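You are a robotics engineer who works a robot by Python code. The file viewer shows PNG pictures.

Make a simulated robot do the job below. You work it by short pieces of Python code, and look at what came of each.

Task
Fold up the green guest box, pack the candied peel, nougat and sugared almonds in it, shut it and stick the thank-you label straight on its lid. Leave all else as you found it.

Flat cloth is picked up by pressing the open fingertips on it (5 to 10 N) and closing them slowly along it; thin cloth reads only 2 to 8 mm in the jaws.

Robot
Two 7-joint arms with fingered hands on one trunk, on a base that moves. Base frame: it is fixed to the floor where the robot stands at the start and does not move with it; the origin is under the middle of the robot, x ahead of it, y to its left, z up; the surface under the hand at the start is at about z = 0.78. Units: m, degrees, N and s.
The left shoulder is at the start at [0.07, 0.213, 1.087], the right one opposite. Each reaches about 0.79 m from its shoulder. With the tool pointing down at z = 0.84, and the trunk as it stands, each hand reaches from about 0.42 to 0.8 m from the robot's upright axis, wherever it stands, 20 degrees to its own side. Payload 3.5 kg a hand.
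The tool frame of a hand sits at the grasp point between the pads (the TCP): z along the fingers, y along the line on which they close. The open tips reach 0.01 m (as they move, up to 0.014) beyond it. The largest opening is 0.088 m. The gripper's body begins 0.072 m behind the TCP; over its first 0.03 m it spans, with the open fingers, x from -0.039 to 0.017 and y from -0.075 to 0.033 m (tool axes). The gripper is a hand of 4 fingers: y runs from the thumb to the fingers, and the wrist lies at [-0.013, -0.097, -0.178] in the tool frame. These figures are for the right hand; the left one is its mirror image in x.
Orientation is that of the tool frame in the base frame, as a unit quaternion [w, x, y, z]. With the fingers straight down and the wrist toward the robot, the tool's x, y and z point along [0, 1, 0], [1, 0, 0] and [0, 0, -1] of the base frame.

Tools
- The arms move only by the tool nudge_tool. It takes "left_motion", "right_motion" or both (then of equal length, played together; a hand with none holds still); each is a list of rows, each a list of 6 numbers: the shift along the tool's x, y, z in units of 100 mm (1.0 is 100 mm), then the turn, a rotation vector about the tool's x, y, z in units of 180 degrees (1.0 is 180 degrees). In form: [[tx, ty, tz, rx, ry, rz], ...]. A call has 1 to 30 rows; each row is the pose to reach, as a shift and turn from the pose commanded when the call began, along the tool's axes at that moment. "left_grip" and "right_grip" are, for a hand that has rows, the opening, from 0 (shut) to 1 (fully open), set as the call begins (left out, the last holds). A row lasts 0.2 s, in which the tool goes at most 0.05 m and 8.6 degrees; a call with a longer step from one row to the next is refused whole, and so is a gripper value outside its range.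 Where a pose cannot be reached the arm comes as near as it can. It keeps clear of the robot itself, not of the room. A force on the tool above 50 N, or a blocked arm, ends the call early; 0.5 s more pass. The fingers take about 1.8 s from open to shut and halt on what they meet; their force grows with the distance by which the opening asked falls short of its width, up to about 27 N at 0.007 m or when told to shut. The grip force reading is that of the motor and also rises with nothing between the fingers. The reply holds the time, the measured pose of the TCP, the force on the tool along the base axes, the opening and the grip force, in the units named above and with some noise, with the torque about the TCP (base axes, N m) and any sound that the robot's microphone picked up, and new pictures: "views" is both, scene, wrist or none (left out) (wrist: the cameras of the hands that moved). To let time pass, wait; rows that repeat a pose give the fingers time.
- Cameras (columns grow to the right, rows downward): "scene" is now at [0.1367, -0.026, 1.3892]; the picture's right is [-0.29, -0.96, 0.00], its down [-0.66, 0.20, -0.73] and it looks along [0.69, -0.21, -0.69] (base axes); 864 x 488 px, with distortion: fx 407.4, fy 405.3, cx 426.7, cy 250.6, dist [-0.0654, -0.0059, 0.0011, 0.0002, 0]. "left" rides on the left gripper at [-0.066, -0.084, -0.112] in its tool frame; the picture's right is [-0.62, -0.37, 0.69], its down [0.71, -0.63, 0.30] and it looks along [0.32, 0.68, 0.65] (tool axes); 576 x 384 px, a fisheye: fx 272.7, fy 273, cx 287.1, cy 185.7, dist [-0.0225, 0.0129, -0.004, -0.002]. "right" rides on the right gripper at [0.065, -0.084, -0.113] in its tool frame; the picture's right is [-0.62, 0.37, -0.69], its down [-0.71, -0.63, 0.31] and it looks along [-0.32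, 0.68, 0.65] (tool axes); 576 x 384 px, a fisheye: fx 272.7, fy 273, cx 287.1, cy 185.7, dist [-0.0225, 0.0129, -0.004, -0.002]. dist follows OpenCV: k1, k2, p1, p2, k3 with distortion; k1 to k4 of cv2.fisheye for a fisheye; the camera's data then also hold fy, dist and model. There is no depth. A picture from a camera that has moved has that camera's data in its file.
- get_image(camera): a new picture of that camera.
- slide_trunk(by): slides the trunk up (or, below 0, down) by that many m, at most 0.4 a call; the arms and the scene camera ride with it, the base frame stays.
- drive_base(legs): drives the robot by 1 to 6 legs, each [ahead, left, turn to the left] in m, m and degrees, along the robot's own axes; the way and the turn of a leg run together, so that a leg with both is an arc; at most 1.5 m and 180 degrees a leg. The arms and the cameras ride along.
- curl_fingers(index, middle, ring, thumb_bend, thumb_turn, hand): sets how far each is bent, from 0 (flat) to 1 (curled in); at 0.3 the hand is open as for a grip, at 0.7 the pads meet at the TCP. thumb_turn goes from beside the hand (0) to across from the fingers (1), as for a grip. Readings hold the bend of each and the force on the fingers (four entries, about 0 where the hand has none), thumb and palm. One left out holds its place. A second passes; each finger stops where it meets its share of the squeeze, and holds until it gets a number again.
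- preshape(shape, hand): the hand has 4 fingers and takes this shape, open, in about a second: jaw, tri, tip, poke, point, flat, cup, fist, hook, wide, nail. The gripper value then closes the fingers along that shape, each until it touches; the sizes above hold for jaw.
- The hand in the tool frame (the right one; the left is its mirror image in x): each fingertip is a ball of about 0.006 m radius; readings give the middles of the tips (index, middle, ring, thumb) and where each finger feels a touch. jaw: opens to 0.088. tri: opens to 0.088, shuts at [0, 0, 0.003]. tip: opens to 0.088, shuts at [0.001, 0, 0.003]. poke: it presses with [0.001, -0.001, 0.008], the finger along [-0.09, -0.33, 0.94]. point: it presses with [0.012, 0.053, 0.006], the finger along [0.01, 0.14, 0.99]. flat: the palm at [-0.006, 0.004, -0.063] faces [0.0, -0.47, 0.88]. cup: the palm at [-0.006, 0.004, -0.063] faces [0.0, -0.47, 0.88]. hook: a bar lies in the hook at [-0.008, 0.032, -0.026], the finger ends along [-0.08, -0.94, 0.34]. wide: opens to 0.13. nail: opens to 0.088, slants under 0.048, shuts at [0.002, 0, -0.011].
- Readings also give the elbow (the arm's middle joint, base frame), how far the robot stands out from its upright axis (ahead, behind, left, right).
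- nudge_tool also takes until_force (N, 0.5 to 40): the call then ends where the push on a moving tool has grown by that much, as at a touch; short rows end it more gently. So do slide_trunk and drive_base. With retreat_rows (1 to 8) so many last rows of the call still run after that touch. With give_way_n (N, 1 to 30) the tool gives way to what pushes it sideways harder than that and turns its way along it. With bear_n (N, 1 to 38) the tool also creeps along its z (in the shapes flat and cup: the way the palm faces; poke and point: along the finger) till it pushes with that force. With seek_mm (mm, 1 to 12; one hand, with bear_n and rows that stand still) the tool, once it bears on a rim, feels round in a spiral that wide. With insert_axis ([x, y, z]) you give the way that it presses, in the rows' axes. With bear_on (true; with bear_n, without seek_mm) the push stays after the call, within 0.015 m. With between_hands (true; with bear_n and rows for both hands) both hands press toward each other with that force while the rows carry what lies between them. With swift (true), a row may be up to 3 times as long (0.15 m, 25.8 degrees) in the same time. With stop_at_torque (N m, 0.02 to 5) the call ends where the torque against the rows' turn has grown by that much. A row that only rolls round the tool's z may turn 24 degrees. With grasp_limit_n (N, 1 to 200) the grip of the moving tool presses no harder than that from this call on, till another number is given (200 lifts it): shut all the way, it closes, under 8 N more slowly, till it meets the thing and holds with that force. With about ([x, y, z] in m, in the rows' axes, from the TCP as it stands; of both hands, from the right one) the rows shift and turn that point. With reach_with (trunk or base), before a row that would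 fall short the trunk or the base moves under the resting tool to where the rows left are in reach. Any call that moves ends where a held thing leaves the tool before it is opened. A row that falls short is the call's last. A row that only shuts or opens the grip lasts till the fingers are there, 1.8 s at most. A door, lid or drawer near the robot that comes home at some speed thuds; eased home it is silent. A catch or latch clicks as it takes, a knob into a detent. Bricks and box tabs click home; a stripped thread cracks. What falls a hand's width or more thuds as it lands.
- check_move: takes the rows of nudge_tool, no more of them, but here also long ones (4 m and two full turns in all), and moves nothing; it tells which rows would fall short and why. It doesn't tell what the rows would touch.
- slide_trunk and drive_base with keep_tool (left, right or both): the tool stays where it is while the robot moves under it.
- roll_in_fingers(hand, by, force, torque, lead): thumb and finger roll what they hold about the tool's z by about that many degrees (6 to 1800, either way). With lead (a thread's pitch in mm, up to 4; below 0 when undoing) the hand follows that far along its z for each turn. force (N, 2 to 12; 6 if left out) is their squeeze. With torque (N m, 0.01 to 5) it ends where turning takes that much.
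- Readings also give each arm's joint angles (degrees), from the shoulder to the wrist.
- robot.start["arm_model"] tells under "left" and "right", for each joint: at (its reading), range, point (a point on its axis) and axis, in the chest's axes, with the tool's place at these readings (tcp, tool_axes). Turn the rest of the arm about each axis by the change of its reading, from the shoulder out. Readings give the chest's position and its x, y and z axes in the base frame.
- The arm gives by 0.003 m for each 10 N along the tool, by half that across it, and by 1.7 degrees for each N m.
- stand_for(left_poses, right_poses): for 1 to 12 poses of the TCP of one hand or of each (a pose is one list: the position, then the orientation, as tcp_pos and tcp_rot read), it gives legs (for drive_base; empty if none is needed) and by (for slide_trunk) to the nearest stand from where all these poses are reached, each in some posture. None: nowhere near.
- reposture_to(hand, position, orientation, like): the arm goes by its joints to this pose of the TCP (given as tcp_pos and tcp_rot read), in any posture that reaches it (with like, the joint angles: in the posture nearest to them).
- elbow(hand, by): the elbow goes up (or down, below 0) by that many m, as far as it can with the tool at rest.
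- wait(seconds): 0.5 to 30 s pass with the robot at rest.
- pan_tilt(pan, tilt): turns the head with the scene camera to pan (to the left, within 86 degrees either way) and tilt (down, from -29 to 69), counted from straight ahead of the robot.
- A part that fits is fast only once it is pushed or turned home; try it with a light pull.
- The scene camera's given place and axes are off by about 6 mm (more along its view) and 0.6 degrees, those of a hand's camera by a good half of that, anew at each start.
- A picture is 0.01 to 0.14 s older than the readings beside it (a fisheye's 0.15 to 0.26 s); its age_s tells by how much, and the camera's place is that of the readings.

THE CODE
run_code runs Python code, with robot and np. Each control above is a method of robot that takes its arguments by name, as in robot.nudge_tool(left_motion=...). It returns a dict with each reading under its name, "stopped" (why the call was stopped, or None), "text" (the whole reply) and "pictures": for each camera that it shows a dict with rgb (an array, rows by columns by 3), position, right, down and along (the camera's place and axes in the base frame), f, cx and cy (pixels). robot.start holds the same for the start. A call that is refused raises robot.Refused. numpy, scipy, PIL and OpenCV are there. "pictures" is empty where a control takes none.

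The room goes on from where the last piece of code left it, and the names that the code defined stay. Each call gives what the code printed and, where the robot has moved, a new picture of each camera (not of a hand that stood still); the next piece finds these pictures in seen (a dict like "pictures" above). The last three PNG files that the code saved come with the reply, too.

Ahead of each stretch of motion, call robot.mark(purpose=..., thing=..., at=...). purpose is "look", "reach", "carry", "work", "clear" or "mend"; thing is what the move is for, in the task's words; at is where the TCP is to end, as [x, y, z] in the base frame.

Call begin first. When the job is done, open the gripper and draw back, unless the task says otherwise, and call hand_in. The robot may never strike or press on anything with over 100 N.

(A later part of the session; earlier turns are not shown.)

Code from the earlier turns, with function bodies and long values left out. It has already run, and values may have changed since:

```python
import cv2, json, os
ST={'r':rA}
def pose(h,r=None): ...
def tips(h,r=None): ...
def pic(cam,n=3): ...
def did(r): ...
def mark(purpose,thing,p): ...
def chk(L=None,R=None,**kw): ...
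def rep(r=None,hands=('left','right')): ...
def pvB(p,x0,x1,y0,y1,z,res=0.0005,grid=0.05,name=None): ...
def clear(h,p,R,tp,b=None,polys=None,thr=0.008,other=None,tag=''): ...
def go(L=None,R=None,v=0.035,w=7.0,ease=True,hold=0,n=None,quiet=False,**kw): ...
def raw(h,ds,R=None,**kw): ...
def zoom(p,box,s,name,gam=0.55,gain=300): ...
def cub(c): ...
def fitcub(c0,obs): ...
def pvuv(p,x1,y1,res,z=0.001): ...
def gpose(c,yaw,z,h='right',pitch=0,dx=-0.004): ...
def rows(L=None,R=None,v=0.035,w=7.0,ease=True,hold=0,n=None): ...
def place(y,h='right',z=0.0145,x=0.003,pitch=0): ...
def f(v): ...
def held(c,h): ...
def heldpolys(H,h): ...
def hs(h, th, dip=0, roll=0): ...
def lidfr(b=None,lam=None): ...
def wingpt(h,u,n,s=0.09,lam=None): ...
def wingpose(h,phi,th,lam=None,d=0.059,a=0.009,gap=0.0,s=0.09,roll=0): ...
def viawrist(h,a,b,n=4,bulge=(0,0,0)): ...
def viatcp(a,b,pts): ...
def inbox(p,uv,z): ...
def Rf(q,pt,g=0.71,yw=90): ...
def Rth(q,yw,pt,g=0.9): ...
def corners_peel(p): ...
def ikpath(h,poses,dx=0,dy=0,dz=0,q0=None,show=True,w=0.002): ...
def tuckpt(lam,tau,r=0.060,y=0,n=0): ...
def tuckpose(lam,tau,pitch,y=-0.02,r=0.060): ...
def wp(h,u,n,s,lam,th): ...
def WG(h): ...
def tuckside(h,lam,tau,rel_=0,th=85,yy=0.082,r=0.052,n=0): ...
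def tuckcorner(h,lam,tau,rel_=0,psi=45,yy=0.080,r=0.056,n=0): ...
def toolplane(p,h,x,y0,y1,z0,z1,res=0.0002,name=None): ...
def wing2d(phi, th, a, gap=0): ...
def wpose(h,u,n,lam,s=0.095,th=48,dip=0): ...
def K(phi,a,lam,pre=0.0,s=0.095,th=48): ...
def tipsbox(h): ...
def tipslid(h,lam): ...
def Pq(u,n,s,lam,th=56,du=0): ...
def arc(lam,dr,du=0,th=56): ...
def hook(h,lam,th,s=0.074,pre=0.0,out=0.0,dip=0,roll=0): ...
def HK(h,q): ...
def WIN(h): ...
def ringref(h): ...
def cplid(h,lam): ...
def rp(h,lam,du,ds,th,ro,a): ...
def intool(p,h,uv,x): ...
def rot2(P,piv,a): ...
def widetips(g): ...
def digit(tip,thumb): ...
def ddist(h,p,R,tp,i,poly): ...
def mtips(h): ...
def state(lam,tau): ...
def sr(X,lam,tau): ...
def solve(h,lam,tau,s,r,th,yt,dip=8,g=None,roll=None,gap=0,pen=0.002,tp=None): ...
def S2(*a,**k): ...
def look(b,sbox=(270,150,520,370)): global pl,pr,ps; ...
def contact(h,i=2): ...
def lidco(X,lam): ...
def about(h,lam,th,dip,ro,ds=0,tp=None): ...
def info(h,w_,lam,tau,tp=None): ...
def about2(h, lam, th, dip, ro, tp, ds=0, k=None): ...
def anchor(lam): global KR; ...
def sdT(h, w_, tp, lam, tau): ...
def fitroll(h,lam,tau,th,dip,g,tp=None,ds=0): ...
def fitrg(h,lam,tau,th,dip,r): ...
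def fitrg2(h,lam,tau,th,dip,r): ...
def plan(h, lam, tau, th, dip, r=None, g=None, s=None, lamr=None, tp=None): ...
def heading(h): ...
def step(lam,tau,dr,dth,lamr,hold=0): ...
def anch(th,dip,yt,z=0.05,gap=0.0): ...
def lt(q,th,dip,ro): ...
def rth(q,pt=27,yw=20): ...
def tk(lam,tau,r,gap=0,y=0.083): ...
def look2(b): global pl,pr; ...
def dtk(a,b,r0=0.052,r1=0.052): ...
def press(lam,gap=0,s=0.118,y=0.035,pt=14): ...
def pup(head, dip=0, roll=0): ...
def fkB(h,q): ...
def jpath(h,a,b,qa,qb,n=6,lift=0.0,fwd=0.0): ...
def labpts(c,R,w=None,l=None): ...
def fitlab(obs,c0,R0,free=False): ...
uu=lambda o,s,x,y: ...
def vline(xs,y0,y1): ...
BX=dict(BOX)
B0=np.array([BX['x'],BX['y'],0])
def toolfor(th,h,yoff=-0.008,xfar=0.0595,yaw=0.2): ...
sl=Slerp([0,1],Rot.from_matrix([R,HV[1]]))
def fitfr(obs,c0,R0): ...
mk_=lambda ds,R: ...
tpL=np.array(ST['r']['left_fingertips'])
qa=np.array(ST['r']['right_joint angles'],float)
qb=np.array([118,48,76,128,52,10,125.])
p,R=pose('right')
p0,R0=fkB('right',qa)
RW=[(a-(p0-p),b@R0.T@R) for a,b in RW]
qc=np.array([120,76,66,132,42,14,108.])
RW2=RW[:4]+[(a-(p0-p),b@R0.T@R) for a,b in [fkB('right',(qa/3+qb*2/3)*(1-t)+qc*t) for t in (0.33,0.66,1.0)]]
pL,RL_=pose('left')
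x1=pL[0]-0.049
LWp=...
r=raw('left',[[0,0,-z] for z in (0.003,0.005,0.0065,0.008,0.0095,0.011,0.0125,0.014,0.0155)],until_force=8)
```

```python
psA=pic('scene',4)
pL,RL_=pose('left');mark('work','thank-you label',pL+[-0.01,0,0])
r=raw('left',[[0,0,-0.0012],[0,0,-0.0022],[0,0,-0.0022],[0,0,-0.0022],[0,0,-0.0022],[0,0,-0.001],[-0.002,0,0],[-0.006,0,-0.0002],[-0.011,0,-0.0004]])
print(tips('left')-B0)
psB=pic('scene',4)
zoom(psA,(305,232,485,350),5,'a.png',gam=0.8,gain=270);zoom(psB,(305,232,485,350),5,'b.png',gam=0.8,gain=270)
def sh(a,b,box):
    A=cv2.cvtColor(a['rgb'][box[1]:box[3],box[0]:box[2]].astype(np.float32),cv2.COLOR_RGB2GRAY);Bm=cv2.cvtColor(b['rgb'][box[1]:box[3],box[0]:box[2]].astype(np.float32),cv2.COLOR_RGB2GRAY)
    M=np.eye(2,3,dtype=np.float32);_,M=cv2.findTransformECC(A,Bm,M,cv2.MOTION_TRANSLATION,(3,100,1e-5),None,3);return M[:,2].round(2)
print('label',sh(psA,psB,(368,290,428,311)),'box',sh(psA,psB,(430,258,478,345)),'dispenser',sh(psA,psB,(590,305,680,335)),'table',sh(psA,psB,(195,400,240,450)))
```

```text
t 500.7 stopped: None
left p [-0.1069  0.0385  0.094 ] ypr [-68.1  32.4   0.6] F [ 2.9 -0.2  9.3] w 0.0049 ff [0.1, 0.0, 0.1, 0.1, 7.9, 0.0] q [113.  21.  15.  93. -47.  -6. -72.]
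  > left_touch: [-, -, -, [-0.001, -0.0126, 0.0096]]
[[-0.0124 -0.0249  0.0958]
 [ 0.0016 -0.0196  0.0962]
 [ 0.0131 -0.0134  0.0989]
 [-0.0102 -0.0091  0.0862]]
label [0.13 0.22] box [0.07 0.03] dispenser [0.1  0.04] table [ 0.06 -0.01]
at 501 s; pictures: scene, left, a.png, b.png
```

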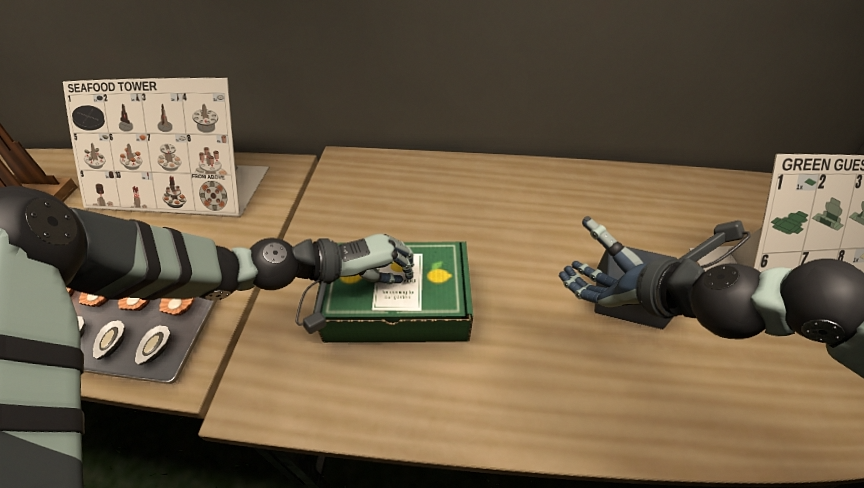

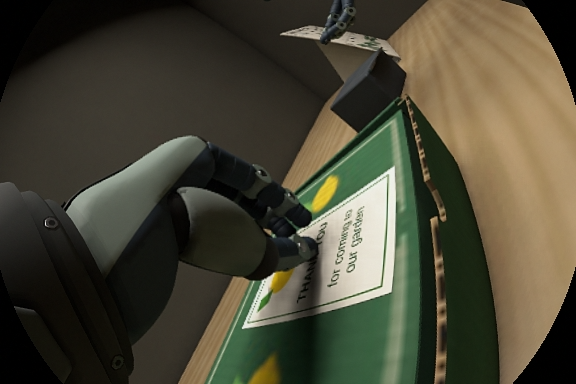

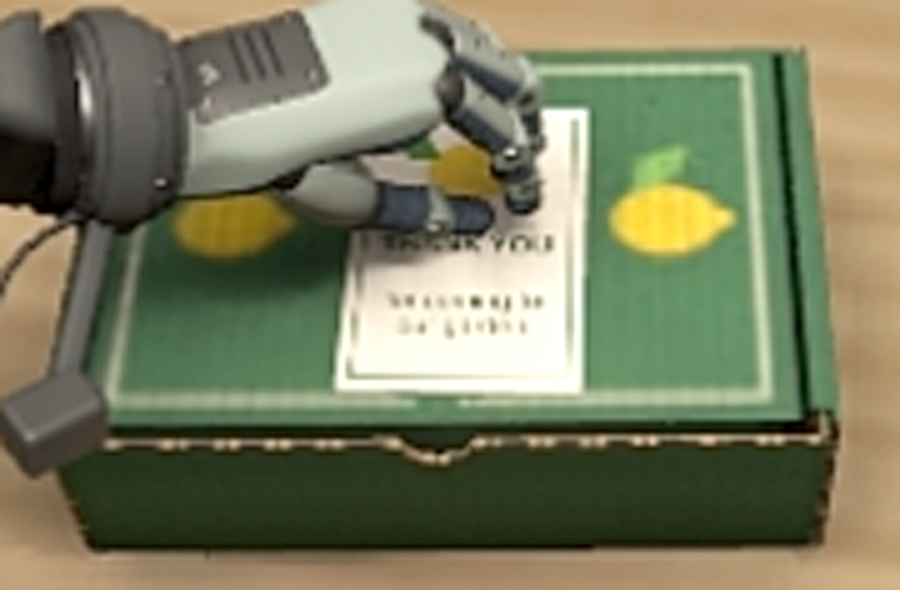

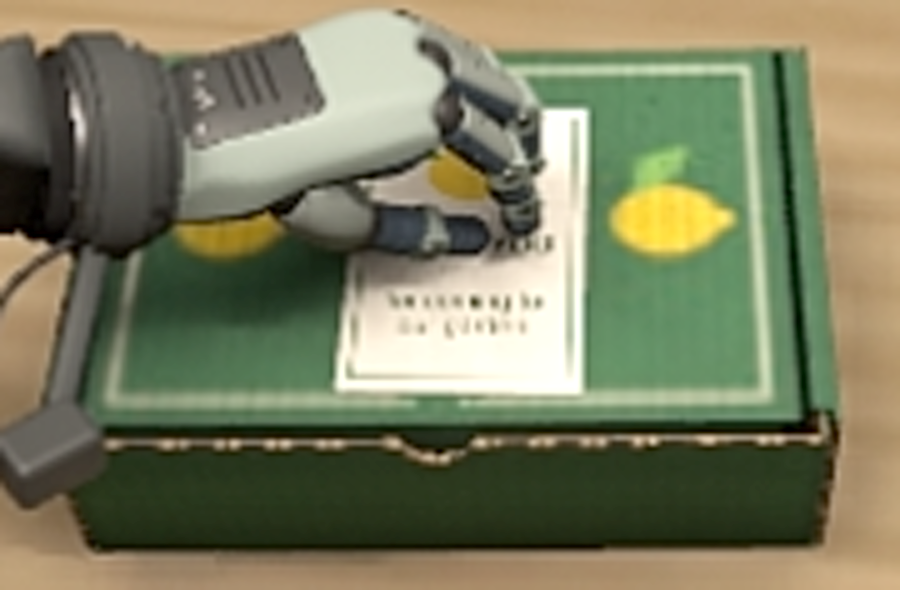

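```python
pL,RL_=pose('left');mark('work','thank-you label',pL+[-0.04,0,0])
r=raw('left',[[-0.04*u,0,-0.0008*u] for u in (0.1,0.25,0.42,0.6,0.77,0.92,1.0,1.0)])
print(tips('left')-B0)
pL,RL_=pose('left')
END=(np.array([-0.17,0.19,0.21]),RL_)
LWp=[(pL+[0,0.002,0.025],RL_),(pL+[-0.005,0.04,0.075],RL_),END]
r=chk(L=LWp,n=11)
assert 'every row is in reach' in r['text']
mark('clear','green guest box',END[0])
go(L=LWp,n=11,left_grip=0.6)
psC=pic('scene',6);plC=pic('left',3)
zoom(psC,(305,232,485,350),5,'a.png',gam=0.8,gain=270)
pvB(psC,-0.2,0.0,-0.09,0.2,0.079,res=0.0003,grid=0.05,name='b.png');
```

```text
t 502.8 stopped: None
left p [-0.1492  0.0373  0.0918] ypr [-68.1  32.3   0.4] F [2.3 1.3 5.7] w 0.0041 ff [0.0, 0.0, 0.0, 0.1, 5.4, 0.1] q [117.  22.  12. 104. -48.  -2. -78.]
  > left_touch: [-, -, -, [-0.0022, -0.0115, 0.0096]]
[[-0.0547 -0.026   0.0936]
 [-0.0407 -0.0207  0.094 ]
 [-0.0292 -0.0146  0.0966]
 [-0.0552 -0.0102  0.0846]]
every row is in reach
t 505.4 stopped: None
left p [-0.1703  0.1922  0.2065] ypr [-68.   32.1   0.3] F [-0.   0.1 -0.4] w 0.0794 ff [0.1, 0.0, 0.0, 0.1, 0.1, 0.0] q [146.  40.  -8. 107. -50. -29. -72.]
at 505 s; pictures: scene, left, a.png, b.png
```

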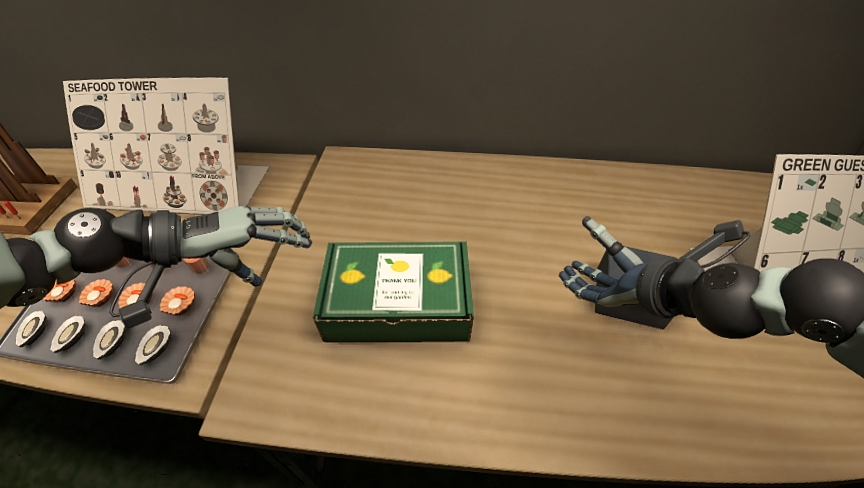

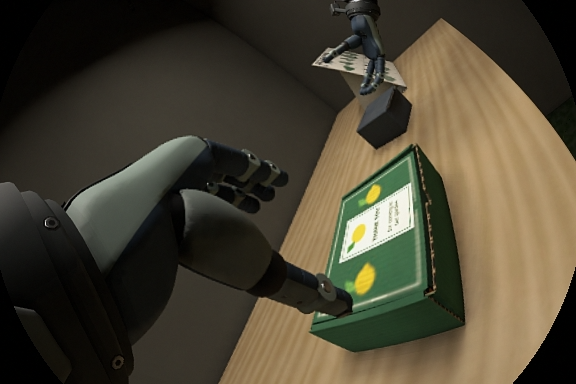

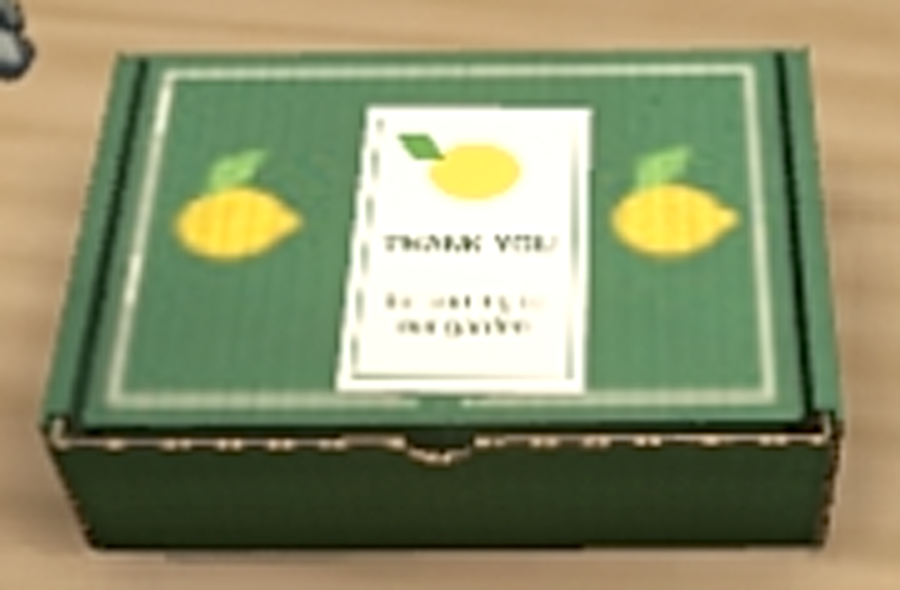

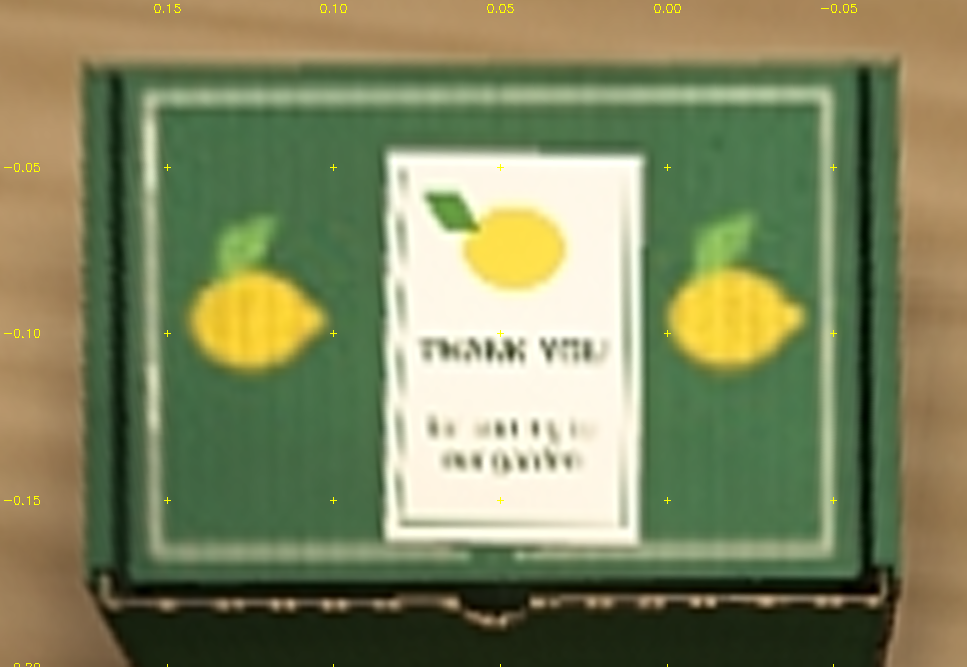

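Request:
hand_in()

```text
Handed in.
```

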